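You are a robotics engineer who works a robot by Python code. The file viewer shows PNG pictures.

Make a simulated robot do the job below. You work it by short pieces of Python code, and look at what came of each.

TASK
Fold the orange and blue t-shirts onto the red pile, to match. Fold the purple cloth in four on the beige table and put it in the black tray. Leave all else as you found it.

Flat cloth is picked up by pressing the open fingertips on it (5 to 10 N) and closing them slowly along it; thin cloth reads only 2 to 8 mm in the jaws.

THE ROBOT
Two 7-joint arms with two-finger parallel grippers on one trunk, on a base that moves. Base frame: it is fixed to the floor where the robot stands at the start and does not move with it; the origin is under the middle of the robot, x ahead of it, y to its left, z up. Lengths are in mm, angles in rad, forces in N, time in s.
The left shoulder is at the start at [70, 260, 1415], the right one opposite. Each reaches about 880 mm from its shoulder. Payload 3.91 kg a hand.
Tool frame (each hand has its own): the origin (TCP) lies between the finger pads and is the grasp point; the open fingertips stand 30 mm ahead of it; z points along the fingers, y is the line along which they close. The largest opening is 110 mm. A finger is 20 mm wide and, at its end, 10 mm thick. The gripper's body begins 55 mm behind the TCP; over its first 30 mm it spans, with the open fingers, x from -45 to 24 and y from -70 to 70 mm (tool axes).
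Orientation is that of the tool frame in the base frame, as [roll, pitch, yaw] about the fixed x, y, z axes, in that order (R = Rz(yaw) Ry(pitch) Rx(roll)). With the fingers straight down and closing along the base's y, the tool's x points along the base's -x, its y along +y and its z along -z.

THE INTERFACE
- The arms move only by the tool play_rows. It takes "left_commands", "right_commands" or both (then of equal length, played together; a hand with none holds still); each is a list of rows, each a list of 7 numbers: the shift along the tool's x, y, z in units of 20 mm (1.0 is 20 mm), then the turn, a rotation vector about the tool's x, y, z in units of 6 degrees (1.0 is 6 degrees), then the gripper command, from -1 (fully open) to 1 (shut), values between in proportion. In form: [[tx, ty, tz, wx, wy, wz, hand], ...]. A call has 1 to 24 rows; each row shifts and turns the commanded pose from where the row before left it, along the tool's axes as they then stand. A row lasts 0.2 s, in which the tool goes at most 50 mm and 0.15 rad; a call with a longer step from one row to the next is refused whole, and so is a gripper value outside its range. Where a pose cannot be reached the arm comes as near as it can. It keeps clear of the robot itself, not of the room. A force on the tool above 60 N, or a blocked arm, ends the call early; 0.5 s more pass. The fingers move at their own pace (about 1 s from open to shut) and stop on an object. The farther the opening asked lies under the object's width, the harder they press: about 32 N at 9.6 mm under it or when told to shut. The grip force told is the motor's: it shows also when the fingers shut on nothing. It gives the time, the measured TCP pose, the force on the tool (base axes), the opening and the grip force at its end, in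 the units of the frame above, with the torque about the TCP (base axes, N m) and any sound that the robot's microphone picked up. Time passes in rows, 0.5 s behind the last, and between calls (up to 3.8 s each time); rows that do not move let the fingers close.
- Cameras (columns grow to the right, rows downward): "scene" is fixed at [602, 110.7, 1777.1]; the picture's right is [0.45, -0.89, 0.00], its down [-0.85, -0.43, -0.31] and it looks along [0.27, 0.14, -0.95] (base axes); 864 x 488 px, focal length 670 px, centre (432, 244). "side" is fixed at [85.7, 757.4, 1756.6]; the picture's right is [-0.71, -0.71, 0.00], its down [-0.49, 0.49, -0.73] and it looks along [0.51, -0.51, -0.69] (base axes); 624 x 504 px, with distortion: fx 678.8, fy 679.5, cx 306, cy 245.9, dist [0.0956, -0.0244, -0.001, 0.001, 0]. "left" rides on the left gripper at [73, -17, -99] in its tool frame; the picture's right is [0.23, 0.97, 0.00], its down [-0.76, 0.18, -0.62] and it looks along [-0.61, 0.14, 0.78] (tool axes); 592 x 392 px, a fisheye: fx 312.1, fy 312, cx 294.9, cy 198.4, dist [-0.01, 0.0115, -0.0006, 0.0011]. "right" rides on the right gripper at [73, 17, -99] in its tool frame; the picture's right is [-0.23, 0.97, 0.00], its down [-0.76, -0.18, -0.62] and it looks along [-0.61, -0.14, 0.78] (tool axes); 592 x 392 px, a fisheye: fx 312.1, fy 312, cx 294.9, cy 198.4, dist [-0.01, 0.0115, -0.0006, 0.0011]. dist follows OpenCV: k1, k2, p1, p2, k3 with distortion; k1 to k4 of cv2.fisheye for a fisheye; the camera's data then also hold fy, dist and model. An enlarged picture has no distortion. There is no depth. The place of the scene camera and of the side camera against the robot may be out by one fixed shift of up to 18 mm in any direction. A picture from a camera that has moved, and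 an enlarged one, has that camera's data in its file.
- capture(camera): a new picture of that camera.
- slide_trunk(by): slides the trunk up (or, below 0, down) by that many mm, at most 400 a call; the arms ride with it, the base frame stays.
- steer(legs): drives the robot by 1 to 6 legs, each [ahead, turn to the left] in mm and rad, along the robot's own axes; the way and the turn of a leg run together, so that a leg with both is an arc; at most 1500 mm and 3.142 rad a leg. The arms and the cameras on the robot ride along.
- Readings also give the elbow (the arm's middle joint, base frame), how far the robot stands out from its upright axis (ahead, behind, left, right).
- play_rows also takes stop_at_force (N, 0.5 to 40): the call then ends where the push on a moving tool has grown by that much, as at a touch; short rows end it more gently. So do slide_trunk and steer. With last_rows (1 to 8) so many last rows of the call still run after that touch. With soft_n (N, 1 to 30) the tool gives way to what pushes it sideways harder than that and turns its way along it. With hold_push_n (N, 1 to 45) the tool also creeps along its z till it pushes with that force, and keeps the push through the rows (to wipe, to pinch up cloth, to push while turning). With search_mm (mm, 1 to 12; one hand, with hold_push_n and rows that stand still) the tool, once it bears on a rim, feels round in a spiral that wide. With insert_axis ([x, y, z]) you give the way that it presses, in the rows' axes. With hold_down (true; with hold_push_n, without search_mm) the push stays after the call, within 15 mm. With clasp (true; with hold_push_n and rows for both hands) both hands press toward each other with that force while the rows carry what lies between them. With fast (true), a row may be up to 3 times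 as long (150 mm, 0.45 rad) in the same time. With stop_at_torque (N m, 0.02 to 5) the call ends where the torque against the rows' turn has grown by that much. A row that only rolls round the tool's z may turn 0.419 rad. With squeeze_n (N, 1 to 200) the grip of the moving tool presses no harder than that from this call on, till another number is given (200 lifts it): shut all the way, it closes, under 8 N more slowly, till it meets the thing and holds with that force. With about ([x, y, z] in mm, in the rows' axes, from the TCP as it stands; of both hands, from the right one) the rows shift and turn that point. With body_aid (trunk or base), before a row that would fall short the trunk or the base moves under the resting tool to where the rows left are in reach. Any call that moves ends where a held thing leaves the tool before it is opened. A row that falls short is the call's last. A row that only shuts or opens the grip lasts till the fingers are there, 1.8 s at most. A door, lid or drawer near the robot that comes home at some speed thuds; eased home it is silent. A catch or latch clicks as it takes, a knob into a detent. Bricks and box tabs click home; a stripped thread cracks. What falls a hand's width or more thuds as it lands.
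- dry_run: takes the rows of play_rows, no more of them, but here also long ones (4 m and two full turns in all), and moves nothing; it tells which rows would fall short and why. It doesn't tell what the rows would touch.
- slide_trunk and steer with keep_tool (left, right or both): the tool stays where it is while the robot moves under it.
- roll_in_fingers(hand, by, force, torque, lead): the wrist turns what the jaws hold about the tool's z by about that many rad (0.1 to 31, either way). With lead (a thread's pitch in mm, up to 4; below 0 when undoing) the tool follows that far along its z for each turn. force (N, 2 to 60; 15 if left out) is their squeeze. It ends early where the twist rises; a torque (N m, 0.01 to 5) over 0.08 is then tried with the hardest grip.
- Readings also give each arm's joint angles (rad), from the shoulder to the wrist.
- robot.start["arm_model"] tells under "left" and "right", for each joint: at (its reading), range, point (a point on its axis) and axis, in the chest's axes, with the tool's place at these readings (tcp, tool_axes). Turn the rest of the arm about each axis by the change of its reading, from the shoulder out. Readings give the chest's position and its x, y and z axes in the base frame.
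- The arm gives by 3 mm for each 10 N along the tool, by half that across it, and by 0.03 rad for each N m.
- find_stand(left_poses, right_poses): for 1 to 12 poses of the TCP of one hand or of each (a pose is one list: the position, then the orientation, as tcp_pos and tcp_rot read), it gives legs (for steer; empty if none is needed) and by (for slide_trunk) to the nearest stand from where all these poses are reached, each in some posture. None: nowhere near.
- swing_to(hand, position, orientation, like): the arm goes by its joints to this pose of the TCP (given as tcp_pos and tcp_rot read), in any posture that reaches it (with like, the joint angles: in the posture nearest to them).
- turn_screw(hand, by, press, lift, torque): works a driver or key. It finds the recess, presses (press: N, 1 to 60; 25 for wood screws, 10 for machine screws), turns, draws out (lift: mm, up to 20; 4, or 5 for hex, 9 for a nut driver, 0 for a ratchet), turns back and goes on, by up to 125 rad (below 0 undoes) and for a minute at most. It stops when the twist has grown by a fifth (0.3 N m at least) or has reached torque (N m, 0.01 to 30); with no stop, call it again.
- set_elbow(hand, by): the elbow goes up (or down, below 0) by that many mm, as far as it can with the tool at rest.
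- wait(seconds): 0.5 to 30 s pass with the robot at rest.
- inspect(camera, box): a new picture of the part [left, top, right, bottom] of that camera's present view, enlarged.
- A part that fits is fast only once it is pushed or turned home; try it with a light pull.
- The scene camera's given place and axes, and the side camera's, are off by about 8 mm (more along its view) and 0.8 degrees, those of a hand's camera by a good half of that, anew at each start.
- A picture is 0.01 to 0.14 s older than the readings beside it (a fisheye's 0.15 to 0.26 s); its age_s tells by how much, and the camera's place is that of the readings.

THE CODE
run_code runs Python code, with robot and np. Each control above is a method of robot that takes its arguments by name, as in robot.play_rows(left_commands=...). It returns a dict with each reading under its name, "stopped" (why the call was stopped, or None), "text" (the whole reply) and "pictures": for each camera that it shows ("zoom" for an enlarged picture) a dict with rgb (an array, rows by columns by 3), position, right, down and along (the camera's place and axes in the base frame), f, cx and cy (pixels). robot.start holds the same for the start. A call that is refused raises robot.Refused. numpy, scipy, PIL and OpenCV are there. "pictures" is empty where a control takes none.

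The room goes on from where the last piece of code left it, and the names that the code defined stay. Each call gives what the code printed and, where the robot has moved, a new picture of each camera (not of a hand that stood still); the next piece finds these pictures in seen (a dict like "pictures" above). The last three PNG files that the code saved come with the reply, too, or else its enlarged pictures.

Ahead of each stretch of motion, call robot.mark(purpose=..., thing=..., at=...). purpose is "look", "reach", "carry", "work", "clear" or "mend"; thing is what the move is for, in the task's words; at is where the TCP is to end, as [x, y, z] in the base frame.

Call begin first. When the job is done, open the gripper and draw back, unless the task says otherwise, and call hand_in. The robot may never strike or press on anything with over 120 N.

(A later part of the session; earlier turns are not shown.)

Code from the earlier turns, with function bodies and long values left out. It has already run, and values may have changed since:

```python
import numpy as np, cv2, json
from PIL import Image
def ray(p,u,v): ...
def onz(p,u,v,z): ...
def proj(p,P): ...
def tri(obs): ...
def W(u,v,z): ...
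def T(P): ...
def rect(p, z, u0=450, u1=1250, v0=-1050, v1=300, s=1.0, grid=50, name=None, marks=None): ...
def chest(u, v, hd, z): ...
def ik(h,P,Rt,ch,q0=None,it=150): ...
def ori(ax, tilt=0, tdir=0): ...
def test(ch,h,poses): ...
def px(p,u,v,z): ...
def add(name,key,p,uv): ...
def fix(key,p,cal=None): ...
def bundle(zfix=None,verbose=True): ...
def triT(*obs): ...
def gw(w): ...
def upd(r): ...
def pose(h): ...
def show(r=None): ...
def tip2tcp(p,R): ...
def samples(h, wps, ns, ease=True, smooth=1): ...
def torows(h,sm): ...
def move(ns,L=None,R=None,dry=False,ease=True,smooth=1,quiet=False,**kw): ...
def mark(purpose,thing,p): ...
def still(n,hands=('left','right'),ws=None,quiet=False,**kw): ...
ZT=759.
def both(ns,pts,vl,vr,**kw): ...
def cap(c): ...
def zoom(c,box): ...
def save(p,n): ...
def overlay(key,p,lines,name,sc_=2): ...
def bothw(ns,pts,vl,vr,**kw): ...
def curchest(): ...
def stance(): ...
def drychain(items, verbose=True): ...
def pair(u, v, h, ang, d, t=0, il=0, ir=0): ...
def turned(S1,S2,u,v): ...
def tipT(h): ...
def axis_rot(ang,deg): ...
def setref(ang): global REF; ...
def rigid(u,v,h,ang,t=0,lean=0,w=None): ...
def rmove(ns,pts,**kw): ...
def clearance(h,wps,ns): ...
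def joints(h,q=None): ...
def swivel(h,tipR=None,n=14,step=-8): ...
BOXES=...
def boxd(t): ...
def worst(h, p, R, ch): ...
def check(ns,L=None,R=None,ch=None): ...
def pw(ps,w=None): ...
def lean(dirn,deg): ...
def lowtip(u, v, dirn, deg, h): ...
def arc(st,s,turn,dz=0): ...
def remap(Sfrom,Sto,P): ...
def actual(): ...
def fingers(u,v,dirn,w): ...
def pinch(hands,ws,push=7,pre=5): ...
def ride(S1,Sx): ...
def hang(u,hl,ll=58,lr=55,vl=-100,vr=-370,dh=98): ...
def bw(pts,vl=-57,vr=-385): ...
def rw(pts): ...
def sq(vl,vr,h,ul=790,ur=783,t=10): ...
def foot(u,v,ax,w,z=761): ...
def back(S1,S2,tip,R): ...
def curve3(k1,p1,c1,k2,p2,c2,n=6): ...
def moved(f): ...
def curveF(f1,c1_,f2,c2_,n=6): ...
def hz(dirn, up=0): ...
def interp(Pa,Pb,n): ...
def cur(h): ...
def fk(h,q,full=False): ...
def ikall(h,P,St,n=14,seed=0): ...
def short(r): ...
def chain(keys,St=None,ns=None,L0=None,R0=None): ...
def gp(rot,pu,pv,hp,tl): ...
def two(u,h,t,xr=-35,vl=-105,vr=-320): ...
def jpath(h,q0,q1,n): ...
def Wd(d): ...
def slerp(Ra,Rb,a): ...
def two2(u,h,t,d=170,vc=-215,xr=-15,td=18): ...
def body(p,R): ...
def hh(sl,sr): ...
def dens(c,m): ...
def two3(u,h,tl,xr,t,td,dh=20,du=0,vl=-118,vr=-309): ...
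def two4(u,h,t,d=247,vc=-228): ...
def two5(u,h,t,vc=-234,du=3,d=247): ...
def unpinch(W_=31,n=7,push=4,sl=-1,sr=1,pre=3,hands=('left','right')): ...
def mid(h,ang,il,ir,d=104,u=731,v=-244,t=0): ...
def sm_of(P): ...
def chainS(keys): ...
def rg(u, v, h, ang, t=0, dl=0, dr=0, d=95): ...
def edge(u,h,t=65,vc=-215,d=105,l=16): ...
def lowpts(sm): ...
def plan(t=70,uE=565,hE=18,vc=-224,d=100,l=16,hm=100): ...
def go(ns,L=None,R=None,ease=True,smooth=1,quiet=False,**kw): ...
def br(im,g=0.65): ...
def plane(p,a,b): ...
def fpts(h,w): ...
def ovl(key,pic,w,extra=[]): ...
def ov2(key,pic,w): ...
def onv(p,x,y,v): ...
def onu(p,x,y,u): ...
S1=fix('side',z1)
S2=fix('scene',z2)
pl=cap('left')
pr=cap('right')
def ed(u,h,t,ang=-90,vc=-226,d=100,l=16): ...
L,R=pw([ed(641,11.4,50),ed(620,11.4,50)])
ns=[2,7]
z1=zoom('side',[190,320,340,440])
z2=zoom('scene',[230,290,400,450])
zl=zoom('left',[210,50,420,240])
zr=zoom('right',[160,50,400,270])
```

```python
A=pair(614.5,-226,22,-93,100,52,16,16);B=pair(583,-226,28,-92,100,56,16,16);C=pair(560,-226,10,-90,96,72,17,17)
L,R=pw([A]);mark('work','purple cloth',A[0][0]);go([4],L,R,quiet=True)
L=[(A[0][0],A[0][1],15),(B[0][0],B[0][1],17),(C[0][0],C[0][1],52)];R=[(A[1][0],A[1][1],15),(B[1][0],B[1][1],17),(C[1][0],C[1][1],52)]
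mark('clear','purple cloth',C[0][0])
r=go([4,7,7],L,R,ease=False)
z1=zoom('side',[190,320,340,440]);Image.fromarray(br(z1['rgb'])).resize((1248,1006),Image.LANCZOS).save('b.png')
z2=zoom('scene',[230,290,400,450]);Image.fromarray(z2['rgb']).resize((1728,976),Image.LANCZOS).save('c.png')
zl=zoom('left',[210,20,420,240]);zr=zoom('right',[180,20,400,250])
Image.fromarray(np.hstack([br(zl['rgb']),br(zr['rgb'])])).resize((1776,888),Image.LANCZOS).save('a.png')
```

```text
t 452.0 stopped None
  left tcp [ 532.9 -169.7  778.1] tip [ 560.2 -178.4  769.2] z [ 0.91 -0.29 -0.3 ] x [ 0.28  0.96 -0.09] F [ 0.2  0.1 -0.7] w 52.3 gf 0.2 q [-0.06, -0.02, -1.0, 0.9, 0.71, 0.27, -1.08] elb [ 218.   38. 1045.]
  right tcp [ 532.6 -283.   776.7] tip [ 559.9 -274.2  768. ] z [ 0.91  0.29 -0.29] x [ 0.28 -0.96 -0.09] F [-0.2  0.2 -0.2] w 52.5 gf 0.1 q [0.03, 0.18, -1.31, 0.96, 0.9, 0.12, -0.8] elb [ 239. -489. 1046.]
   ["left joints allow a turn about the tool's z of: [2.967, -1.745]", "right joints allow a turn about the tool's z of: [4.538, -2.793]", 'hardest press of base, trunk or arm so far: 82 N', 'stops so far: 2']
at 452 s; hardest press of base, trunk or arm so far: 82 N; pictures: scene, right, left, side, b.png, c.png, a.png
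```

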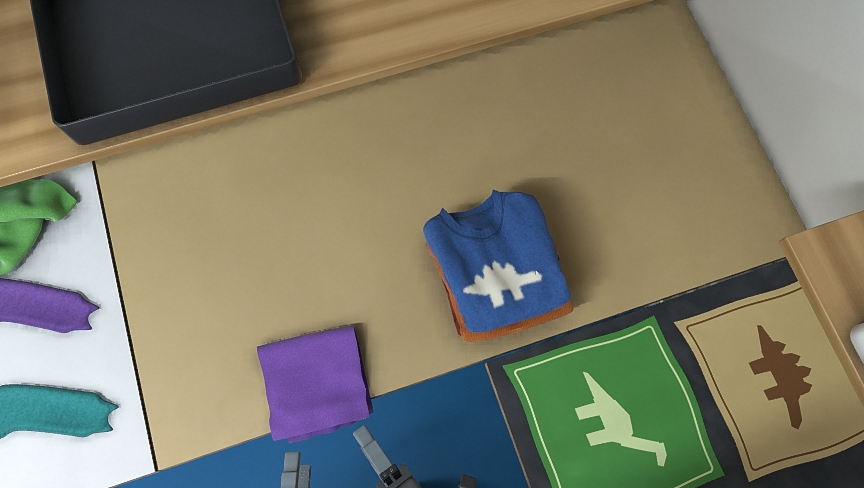

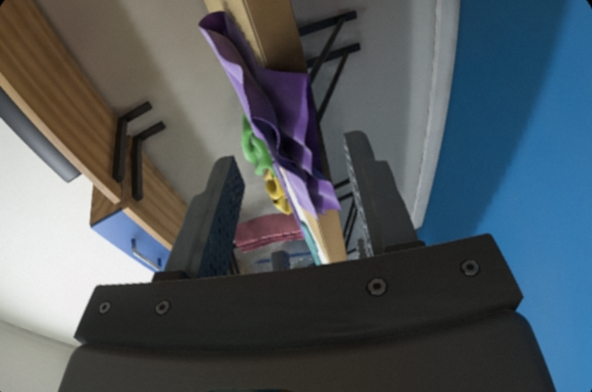

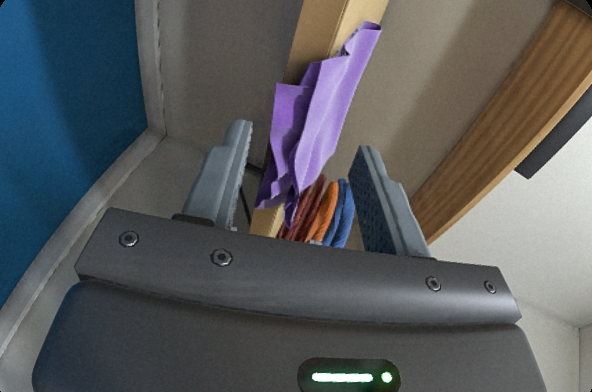

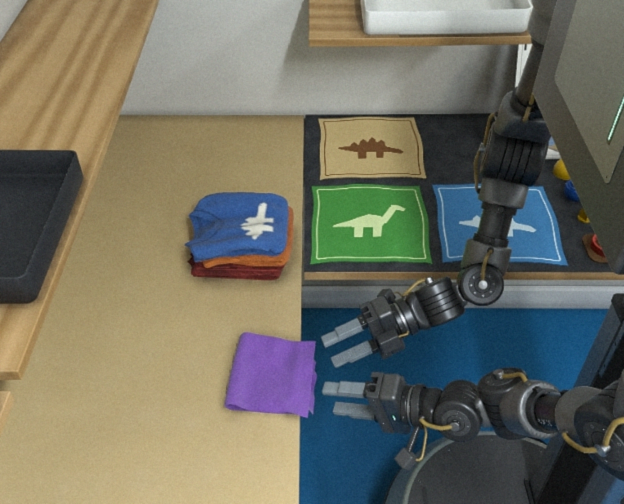

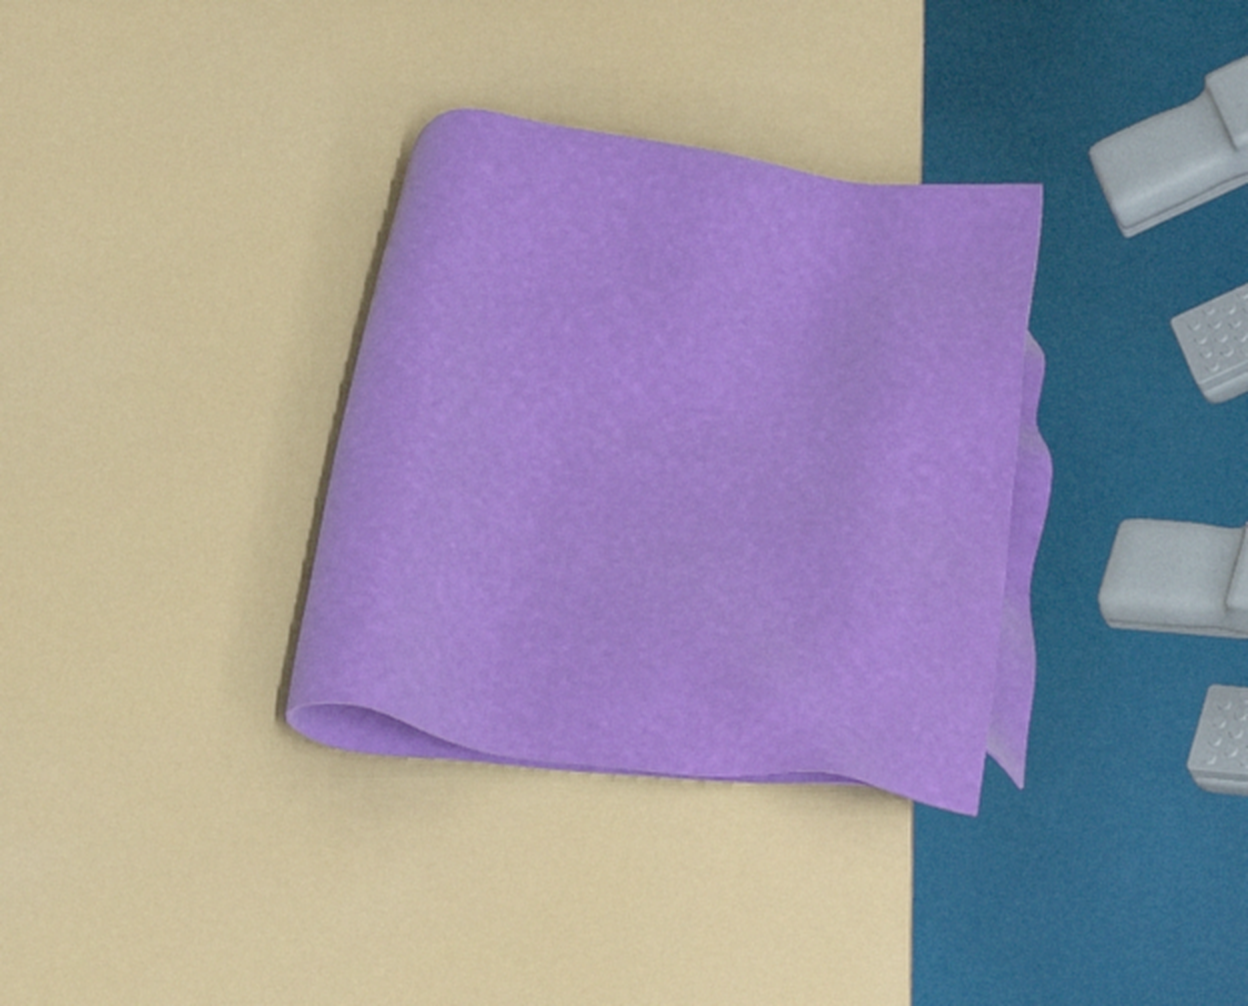

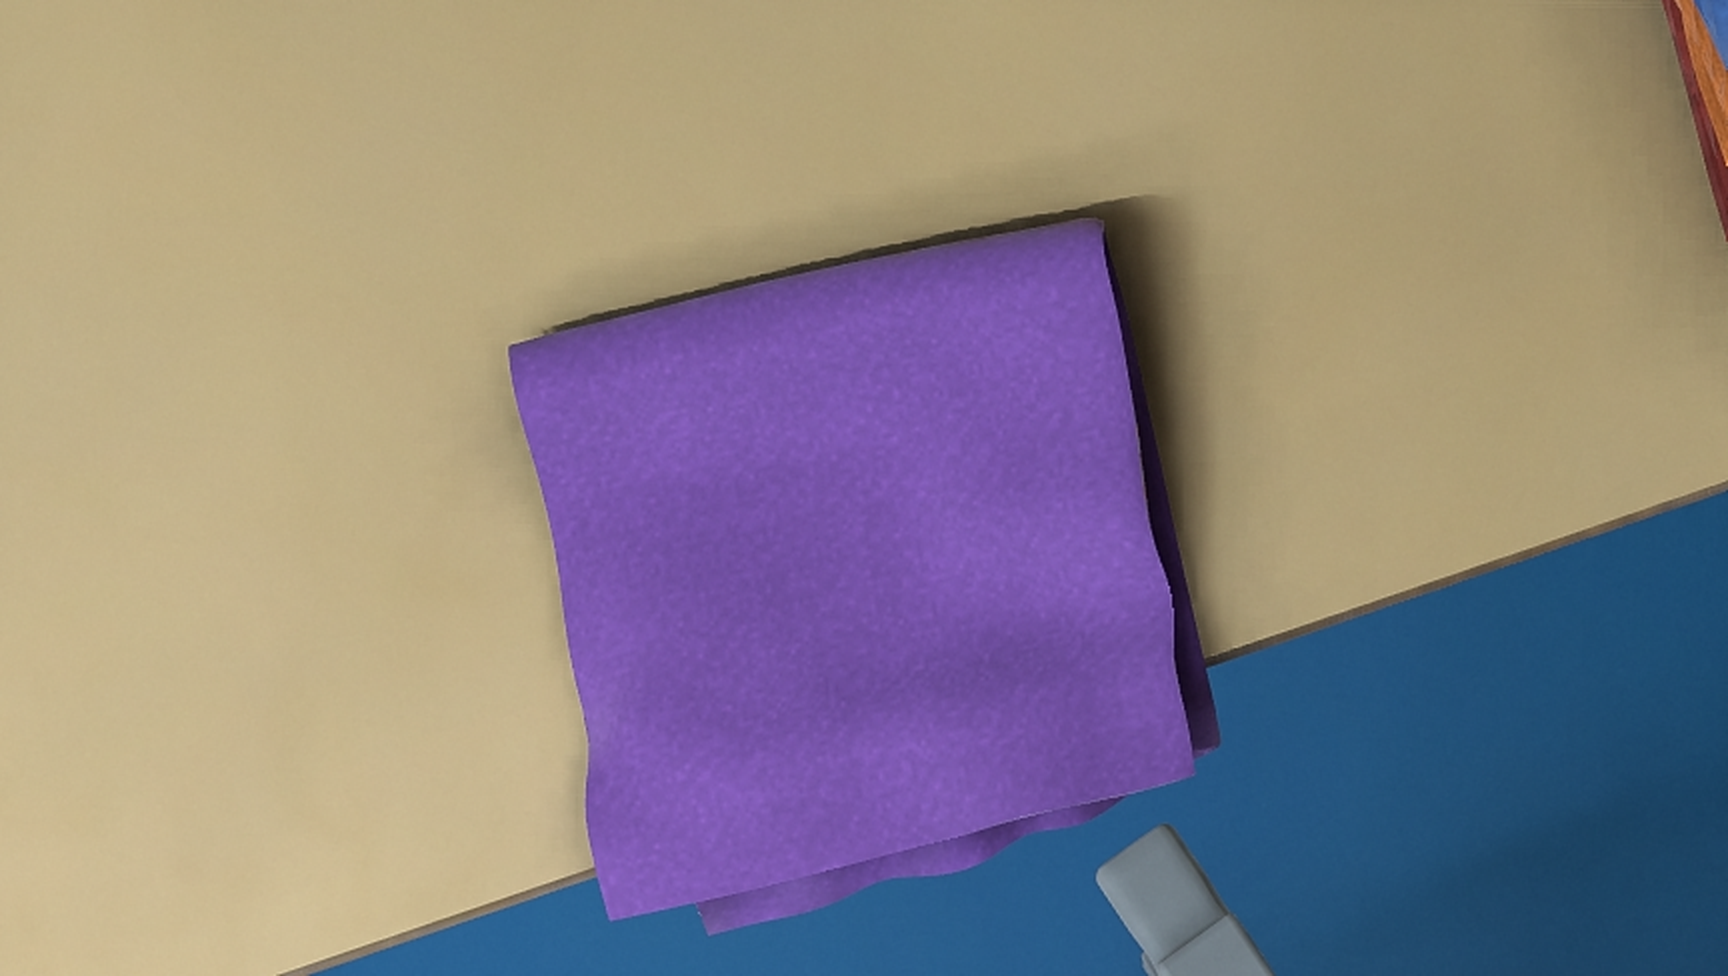

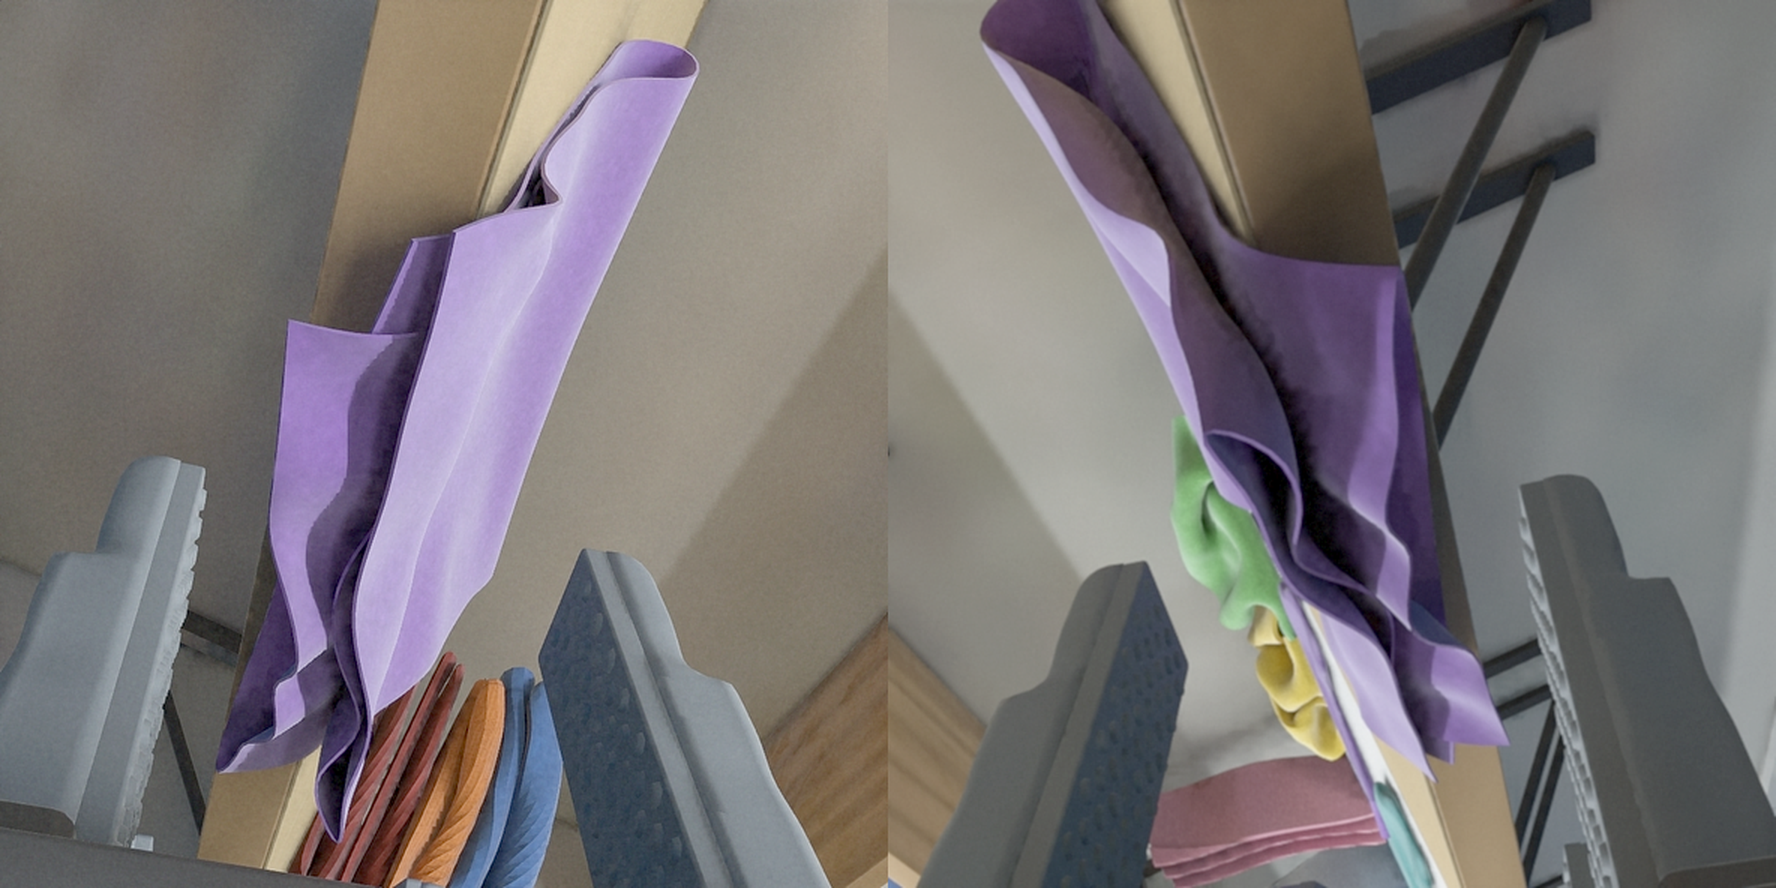

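```python
print(r['text'])
ps=cap('scene');pd=cap('side');pl=cap('left');pr=cap('right')
S2=fix('scene',ps);S1=fix('side',pd)
print('scene rim',[T(onz(S2,x,y,1152)).round().tolist() for x,y in((33,0),(50,112),(62,124),(290,62),(293,52),(278,0))])
print('scene floor',[T(onz(S2,x,y,1108)).round().tolist() for x,y in((55,0),(68,100),(265,0))])
print('side rim',[T(onz(S1,x,y,1152)).round().tolist() for x,y in((0,151),(75,152),(25,298),(0,303))])
zt=zoom('scene',[20,0,320,170]);Image.fromarray(br(zt['rgb'],.5)).resize((1728,976),Image.LANCZOS).save('a.png')
zt2=zoom('side',[0,130,200,330]);Image.fromarray(br(zt2['rgb'],.5)).resize((1248,1006),Image.LANCZOS).save('b.png')
zl2=zoom('left',[430,0,592,200]);zr2=zoom('right',[0,40,170,240])
Image.fromarray(np.hstack([br(zl2['rgb']),br(zr2['rgb'])])).resize((1776,888),Image.LANCZOS).save('c.png')
```

```text
time: 452.0
left_tcp_pos: [496.8, 256.8, 778.1]
left_tcp_rot: [1.873, 0.092, 2.075]
left_contact_force: [0.1, 0.2, -0.7]
left_moment: [0.03, -0.07, -0.01]
left_gripper_width: 52.3
left_gripper_force: 0.2
left_joint angles: [-0.056, -0.017, -1.002, 0.899, 0.709, 0.267, -1.079]
left_elbow: [127.0, 181.0, 1045.0]
right_tcp_pos: [576.7, 176.5, 776.7]
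right_tcp_rot: [-1.866, 0.091, -0.501]
right_contact_force: [-0.3, 0.0, -0.2]
right_moment: [0.02, -0.02, -0.05]
right_gripper_width: 52.5
right_gripper_force: 0.1
right_joint angles: [0.028, 0.185, -1.307, 0.958, 0.902, 0.122, -0.799]
right_elbow: [515.0, -177.0, 1046.0]
left joints allow a turn about the tool's z of: [2.967, -1.745]
right joints allow a turn about the tool's z of: [4.538, -2.793]
trunk travel left (down, up): [-934.0, 6.0]
robot x, y, heading: [243.8, -25.0, 0.783]
stands out: [420.0, 280.0, 330.0, 380.0]
chest position: [240.4, -26.4, 1423.4]
chest axes: [[0.7093, 0.7049, 0.0], [-0.7049, 0.7093, 0.0001], [0.0001, -0.0001, 1.0]]
hardest press of base, trunk or arm so far: 82 N
stops so far: 2
scene rim [[1105.0, -94.0, 1152.0], [959.0, -90.0, 1152.0], [941.0, -99.0, 1152.0], [939.0, -344.0, 1152.0], [950.0, -350.0, 1152.0], [1020.0, -352.0, 1152.0]]
scene floor [[1138.0, -101.0, 1108.0], [999.0, -93.0, 1108.0], [1061.0, -337.0, 1108.0]]
side rim [[1052.0, -351.0, 1152.0], [943.0, -350.0, 1152.0], [931.0, -63.0, 1152.0], [957.0, -55.0, 1152.0]]
at 452 s; hardest press of base, trunk or arm so far: 82 N; pictures: a.png, b.png, c.png
```

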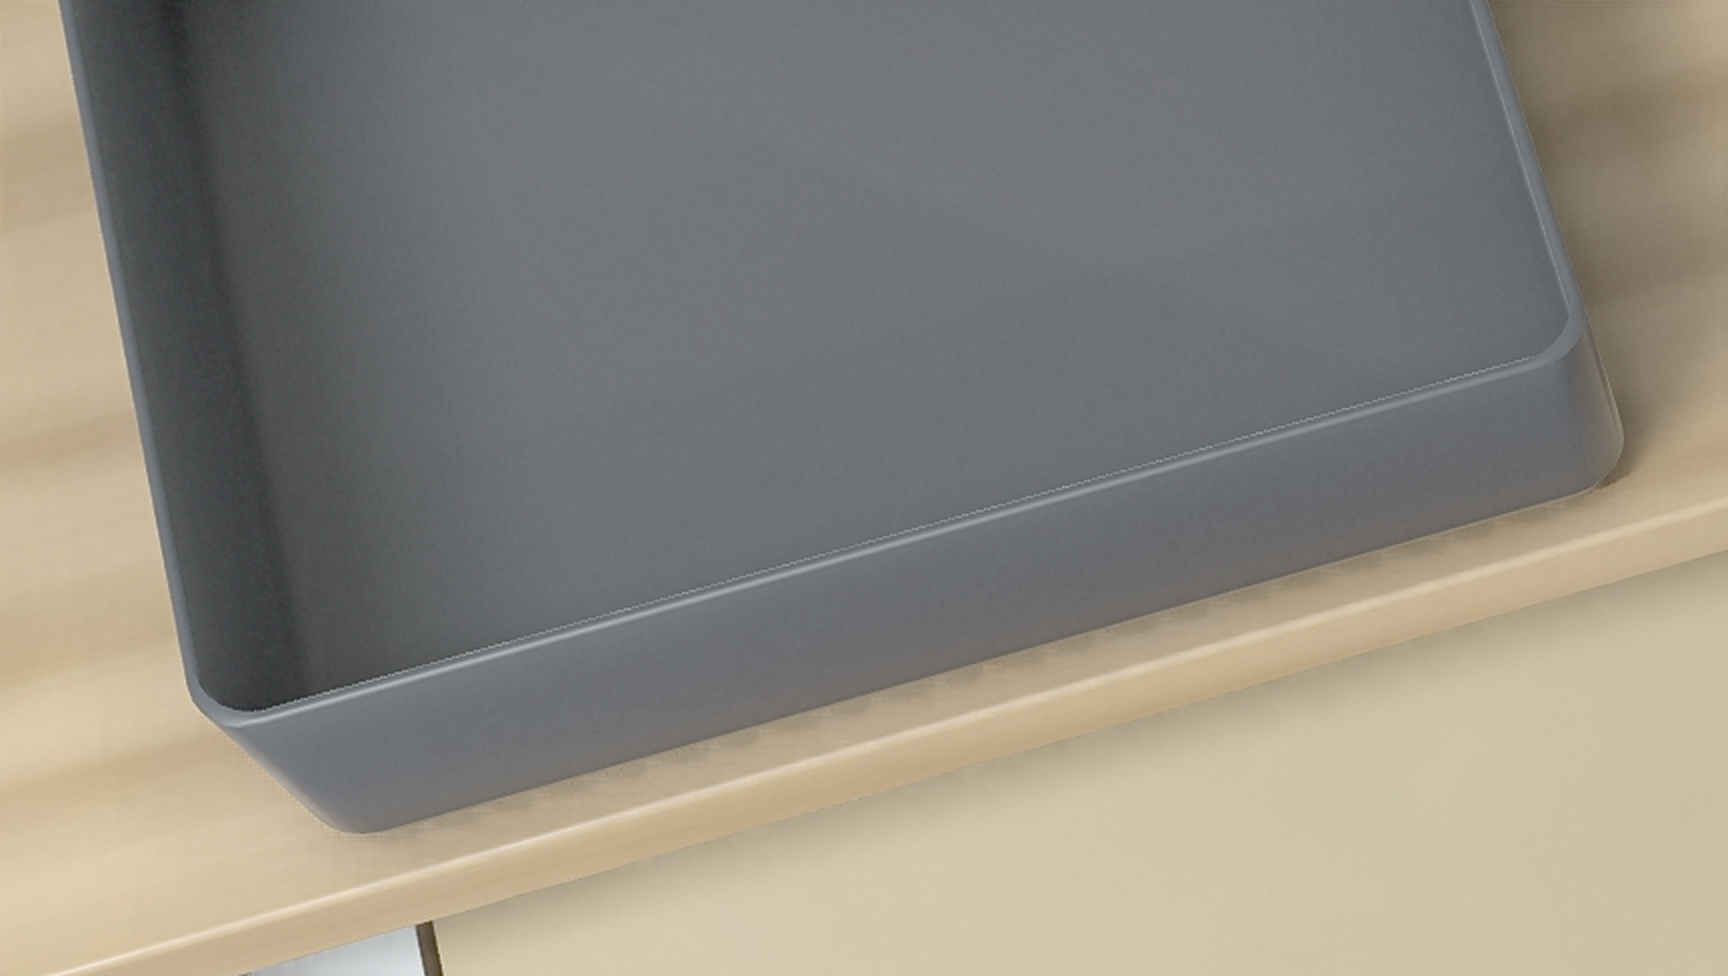

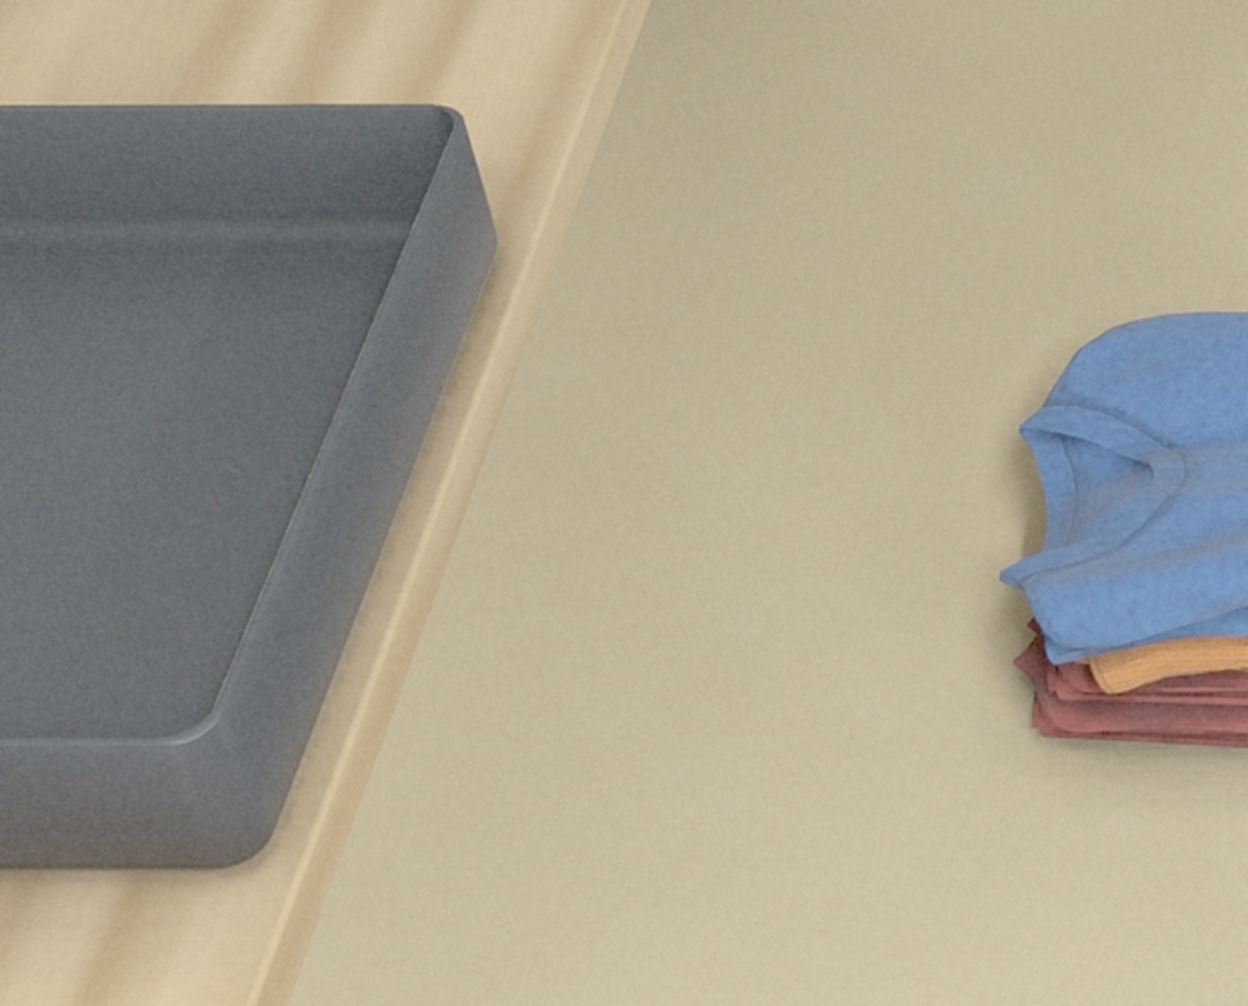

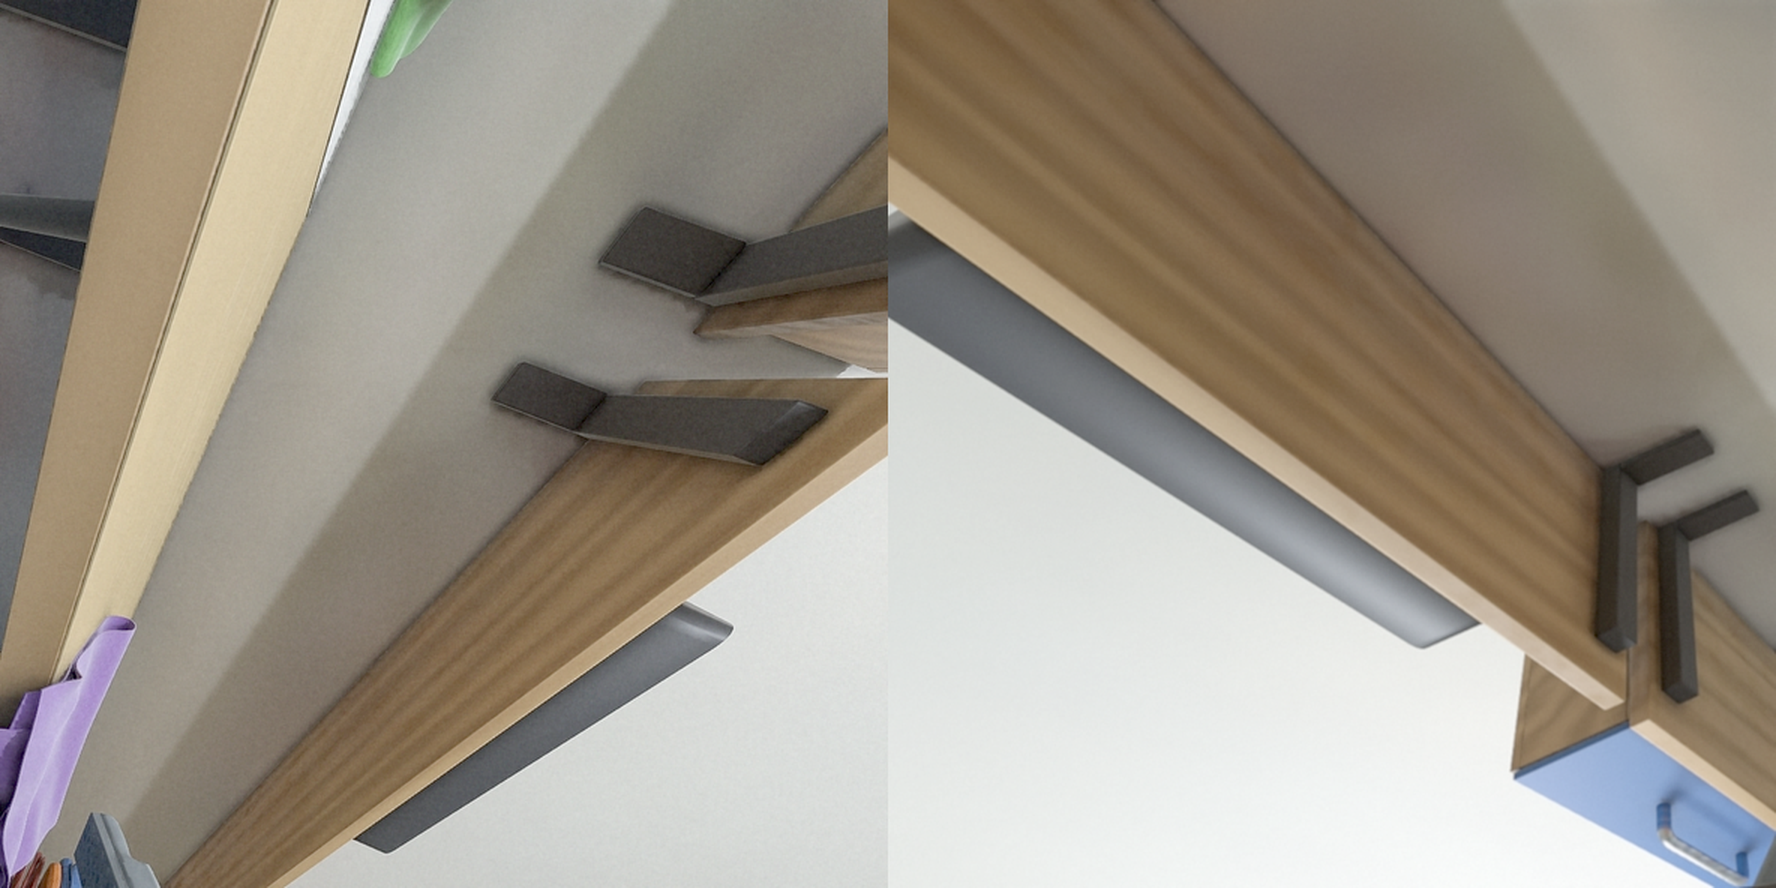

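```python
k=592/888
print('FL',triT(('scene',zt,215/2,715/2),('side',zt2,207/2,738/2),('left',zl2,730*k,628*k),('right',zr2,(1424-888)*k,646*k)))
print('FR',triT(('scene',zt,1572/2,352/2),('side',zt2,456/2,110/2),('left',zl2,385*k,851*k)))
ZS=fix('side',zt2)
print('inner right wall: top',T(onz(ZS,200/2,108/2,1152)).round(),'foot',[onv(ZS,200/2,240/2,v).round() for v in(-345,-348)])
print('outer left foot',onv(ZS,100/2,868/2,-92).round(),onv(ZS,100/2,742/2,-92).round())
St=stance()
def tr(u,z,t,vc=-222,d=90,l=18,ang=-90): return pair(u,vc,z-ZT,ang,d,t,l,l)
for ub in(330,380,430):
    S=(ub,St[1],0,1423)
    for nm,P in(('far25',tr(1130,1245,25)),('far45',tr(1130,1245,45)),('end25',tr(1020,1120,25))):
        print(ub,nm,[ (lambda s:(len(s),s[0],s[-1]) if s else None)(ikall(h,p,S,n=6)) for h,p in zip(('right',),P[1:])])
```

```text
FL (array([ 941.,  -96., 1152.]), [2.0, 0.6, 4.0, 2.0])
FR (array([ 940., -349., 1153.]), [2.9, 3.0, 2.3])
inner right wall: top [1020. -353. 1152.] foot [array([1031., -345., 1109.]), array([1032., -348., 1106.])]
outer left foot [ 980.  -92. 1109.] [ 965.  -92. 1155.]
330 far25 [(4, ([1.74, -0.17, 2.39, 0.24, 1.11, 0.42, 2.8], [775.0, -407.0, 1463.0]), ([1.72, -0.1, -1.81, 0.25, -1.1, 0.41, 0.44], [770.0, -380.0, 1471.0]))]
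330 far45 [(3, ([1.35, 0.24, -0.94, 1.09, -1.04, -0.62, 0.23], [768.0, -515.0, 1359.0]), ([1.43, 0.27, -1.14, 1.11, -0.98, -0.5, 0.36], [770.0, -524.0, 1384.0]))]
330 end25 [(4, ([1.34, 0.33, -1.28, 1.31, -1.18, -0.39, 0.71], [759.0, -544.0, 1347.0]), ([1.48, 0.35, -1.57, 1.35, -1.01, -0.24, 0.85], [765.0, -549.0, 1390.0]))]
380 far25 [(3, ([1.51, 0.15, -0.96, 0.82, -1.41, -0.43, 0.43], [828.0, -479.0, 1419.0]), ([2.02, -0.39, 2.53, 1.06, 0.93, 0.21, 2.35], [782.0, -322.0, 1556.0]))]
380 far45 [(4, ([1.18, 0.22, -0.63, 1.34, -1.29, -0.88, 0.29], [805.0, -512.0, 1304.0]), ([1.45, 0.37, -1.24, 1.4, -1.04, -0.55, 0.61], [812.0, -559.0, 1391.0]))]
380 end25 [(4, ([1.16, 0.33, -0.97, 1.52, -1.44, -0.6, 0.8], [792.0, -549.0, 1292.0]), ([1.36, 0.41, -1.37, 1.57, -1.18, -0.41, 0.93], [803.0, -571.0, 1355.0]))]
430 far25 [(2, ([1.51, 0.27, -1.1, 1.23, -1.45, -0.34, 0.76], [872.0, -525.0, 1415.0]), ([1.57, 0.3, -1.24, 1.26, -1.37, -0.25, 0.81], [870.0, -532.0, 1433.0]))]
430 far45 [(4, ([1.49, 0.44, -1.32, 1.64, -1.1, -0.58, 0.84], [855.0, -582.0, 1404.0]), ([1.55, 0.44, -1.42, 1.65, -1.05, -0.55, 0.88], [855.0, -584.0, 1421.0]))]
430 end25 [(4, ([1.18, 0.4, -1.09, 1.76, -1.46, -0.58, 1.05], [838.0, -571.0, 1300.0]), ([1.53, 0.46, -1.66, 1.82, -1.04, -0.4, 1.19], [853.0, -588.0, 1404.0]))]
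at 452 s; hardest press of base, trunk or arm so far: 82 N; pictures: none, as the robot has not moved
```

```python
St=stance();S1=fix('side',pd)
im=cv2.resize(br(pd['rgb'],.6),None,fx=2,fy=2,interpolation=cv2.INTER_CUBIC)
for z,rad,c in((300,280,(255,0,0)),(759,100,(0,255,0)),(759,150,(255,255,0)),(759,200,(0,255,255))):
    P=np.array([W(St[0]+3+rad*np.cos(a),St[1]+rad*np.sin(a),z) for a in np.linspace(0,6.28,80)])
    for q in proj(S1,P):
        if np.all(np.abs(q)<3000): cv2.circle(im,(int(q[0]*2),int(q[1]*2)),2,c,-1)
Image.fromarray(im).save('a.png')
print(BOXES)
G=pair(603,-232,6,-94,88,72,18,18)
for ub in(370,400):
  for t1,t2 in((45,28),(55,28)):
    S=(ub,St[1],St[2],1423);print(ub,t1,t2)
    chainS([(St,G,2),(St,tr(660,1000,65,-228),4),(St,tr(770,1325,t1+10),7),(S,tr(1135,1300,t1),4),(S,tr(1140,1245,t1),1),(S,tr(1025,1122,t2),4),(S,tr(950,1230,t2+10),2)])
```

```text
{'shelf': ((935, 1220), (-1100, 20), (1085, 1105)), 'shelfW': ((935, 1220), (20, 1200), (1085, 1200)), 'tray': ((938, 1210), (-352, -92), (1100, 1155)), 'shelf2': ((145, 598), (-1100, -785), (1082, 1105)), 'tray2': ((150, 492), (-1100, -805), (1100, 1160)), 'wallR': ((-2000, 1300), (-1300, -1050), (0, 2500)), 'wallB': ((1208, 1400), (-2000, 2000), (0, 2500)), 'sign': ((-400, 130), (-1060, -800), (750, 1100))}
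370 45 28
left hand would fall short: row 17, 21, 22, 23, 24 (row 17: the arm would meet the robot's body; short by 19.0 mm and 0.017 rad; another posture of th
     [93, 27, 9, -38] [83, 40, 9, -38] hh 26
370 55 28
left hand would fall short: row 16, 22, 23, 24 (row 16: the arm would meet the robot's body; short by 28.0 mm and 0.035 rad; another posture of the ar
     [94, 27, 9, -38] [83, 40, 9, -38] hh 26
400 45 28
left hand would fall short: row 18, 20, 21, 22, 23, 24 (row 18: the arm would meet the robot's body; short by 37.0 mm and 0.0 rad; another posture of 
     [66, 27, 9, -38] [83, 40, 9, -38] hh 26
400 55 28
left hand would fall short: row 17, 21, 22, 23, 24 (row 17: the arm would meet the robot's body; short by 30.0 mm and 0.052 rad; another posture of th
     [67, 27, 9, -38] [83, 40, 9, -38] hh 26
at 452 s; hardest press of base, trunk or arm so far: 82 N; pictures: scene, side, a.png
```

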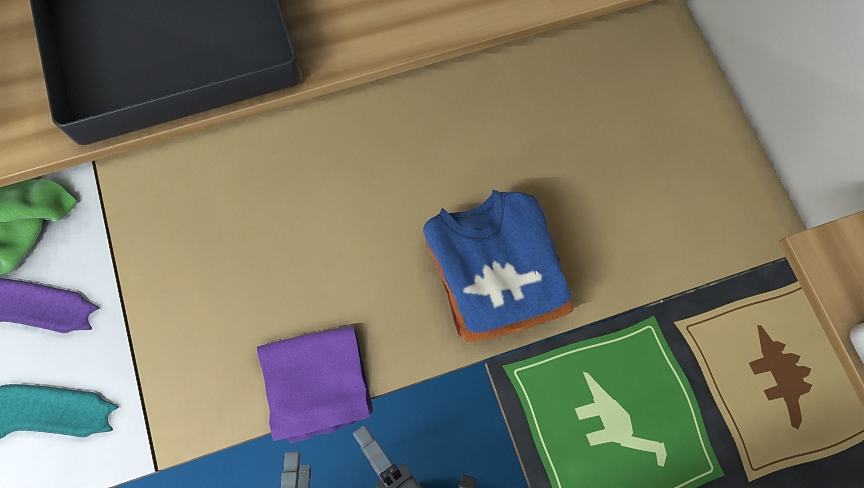

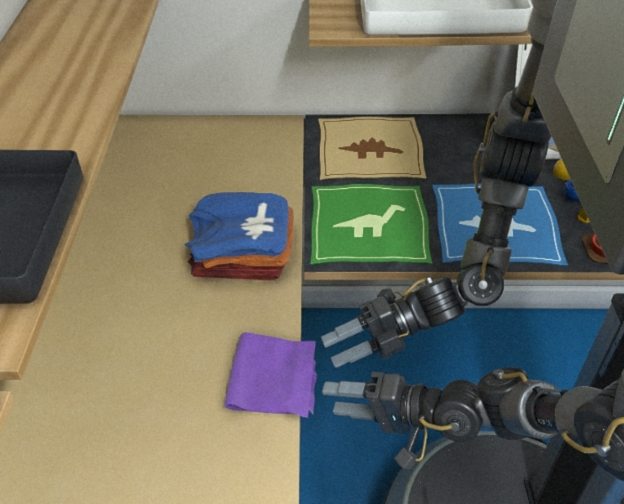

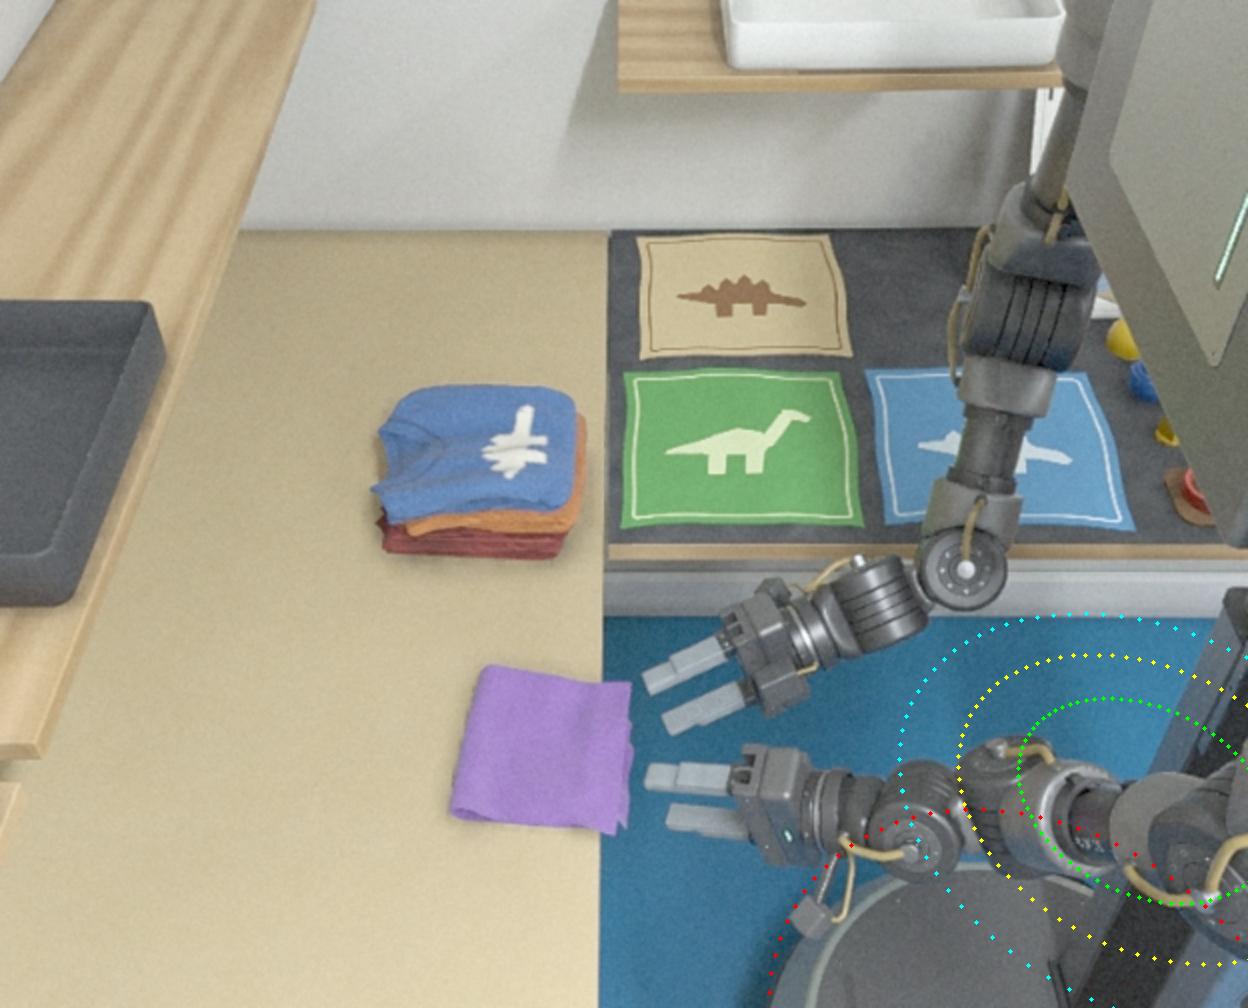

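```python
FL=1108
def lay(d,l,ub,t1=42,t2=25):
    S=(ub,St[1],St[2],1423);f=lambda u,z,t:tr(u,z,t,-222,d,l)
    chainS([(St,pair(603,-231,6,-94,d,72,l,l),1),(St,tr(660,1000,65,-228,d,l),3),(St,f(770,1325,t1+13),7),(S,f(1160,FL+150,t1),4),(S,f(1125,FL+105,t1-4),2),(S,f(1030,FL+26,t2),5),(S,f(980,FL+110,t2+5),2)])
for ub in(380,420):
  for d,l in((93,20),(93,24),(93,28)):
    print(ub,d,l);lay(d,l,ub)
```

```text
380 93 20
left hand would fall short: row 14, 15, 16, 17, 18, 19, 20 (row 14: the arm would meet the robot's body; short by 26.0 mm and 0.035 rad; another postu
     [84, 29, 14, -38] [78, 51, 14, -38] hh 38
380 93 24
every row is in reach
     [84, 16, 11, -40] [70, 47, 11, -40] hh 52
380 93 28
every row is in reach
     [84, 2, 7, -41] [62, 44, 7, -41] hh 67
420 93 20
left hand would fall short: row 15, 16, 17, 24 (row 15: the arm would meet the robot's body; short by 29.0 mm and 0.052 rad; another posture of the ar
     [49, 29, 14, -38] [78, 51, 14, -38] hh 38
420 93 24
every row is in reach
     [49, 16, 11, -40] [70, 47, 11, -40] hh 52
420 93 28
every row is in reach
     [48, 2, 7, -41] [62, 44, 7, -41] hh 67
at 452 s; hardest press of base, trunk or arm so far: 82 N; pictures: scene, side
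```

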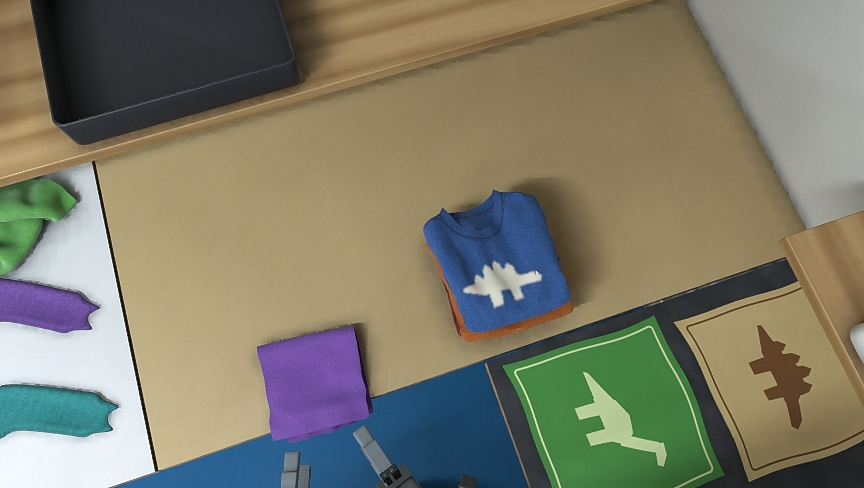

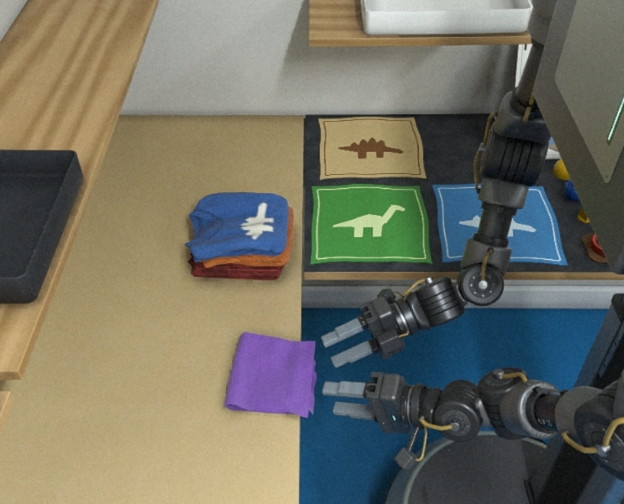

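```python
k=592/888
print('top L',triT(('side',z1,977/2,815/2),('scene',z2,611/2,920/2),('left',zl,455*k,232*k),('right',zr,(1436-888)*k,780*k)))
print('2nd L',triT(('side',z1,1023/2,788/2),('scene',z2,709/2,934/2),('left',zl,288*k,320*k),('right',zr,(1507-888)*k,744*k)))
print('bot L',triT(('left',zl,413*k,240*k),('right',zr,(1452-888)*k,762*k)))
print('top R',triT(('side',z1,1043/2,184/2),('scene',z2,1195/2,776/2),('right',zr,(1210-888)*k,432*k),('left',zl,337*k,840*k)))
print('bot R',triT(('scene',z2,1219/2,745/2),('right',zr,(1400-888)*k,266*k),('left',zl,218*k,770*k)))
print('fold',T(onz(fix('scene',z2),510/2,346/2,770)).round(),T(onz(fix('scene',z2),1103/2,220/2,774)).round())
print('box top',onu(fix('right',zr2),(1513-888)*k,775*k,935).round(),onu(fix('right',zr2),(1632-888)*k,725*k,935).round())
za=zoom('left',[260,70,330,200]);zb=zoom('right',[255,110,345,220])
Image.fromarray(np.hstack([br(za['rgb'],.5),br(zb['rgb'],.5)])).resize((1776,888),Image.LANCZOS).save('a.png')
```

```text
top L (array([ 599., -149.,  757.]), [3.1, 1.7, 2.0, 0.8])
2nd L (array([ 590., -167.,  739.]), [3.1, 2.4, 1.6, 1.3])
bot L (array([ 598., -154.,  753.]), [0.5, 0.5])
top R (array([ 585., -292.,  776.]), [1.3, 3.1, 2.7, 0.9])
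bot R (array([ 592., -299.,  742.]), [2.4, 2.4, 1.0])
fold [ 738. -165.  770.] [ 721. -313.  774.]
box top [ 935.   34. 1203.] [ 935.   37. 1105.]
at 452 s; hardest press of base, trunk or arm so far: 82 N; pictures: a.png
```

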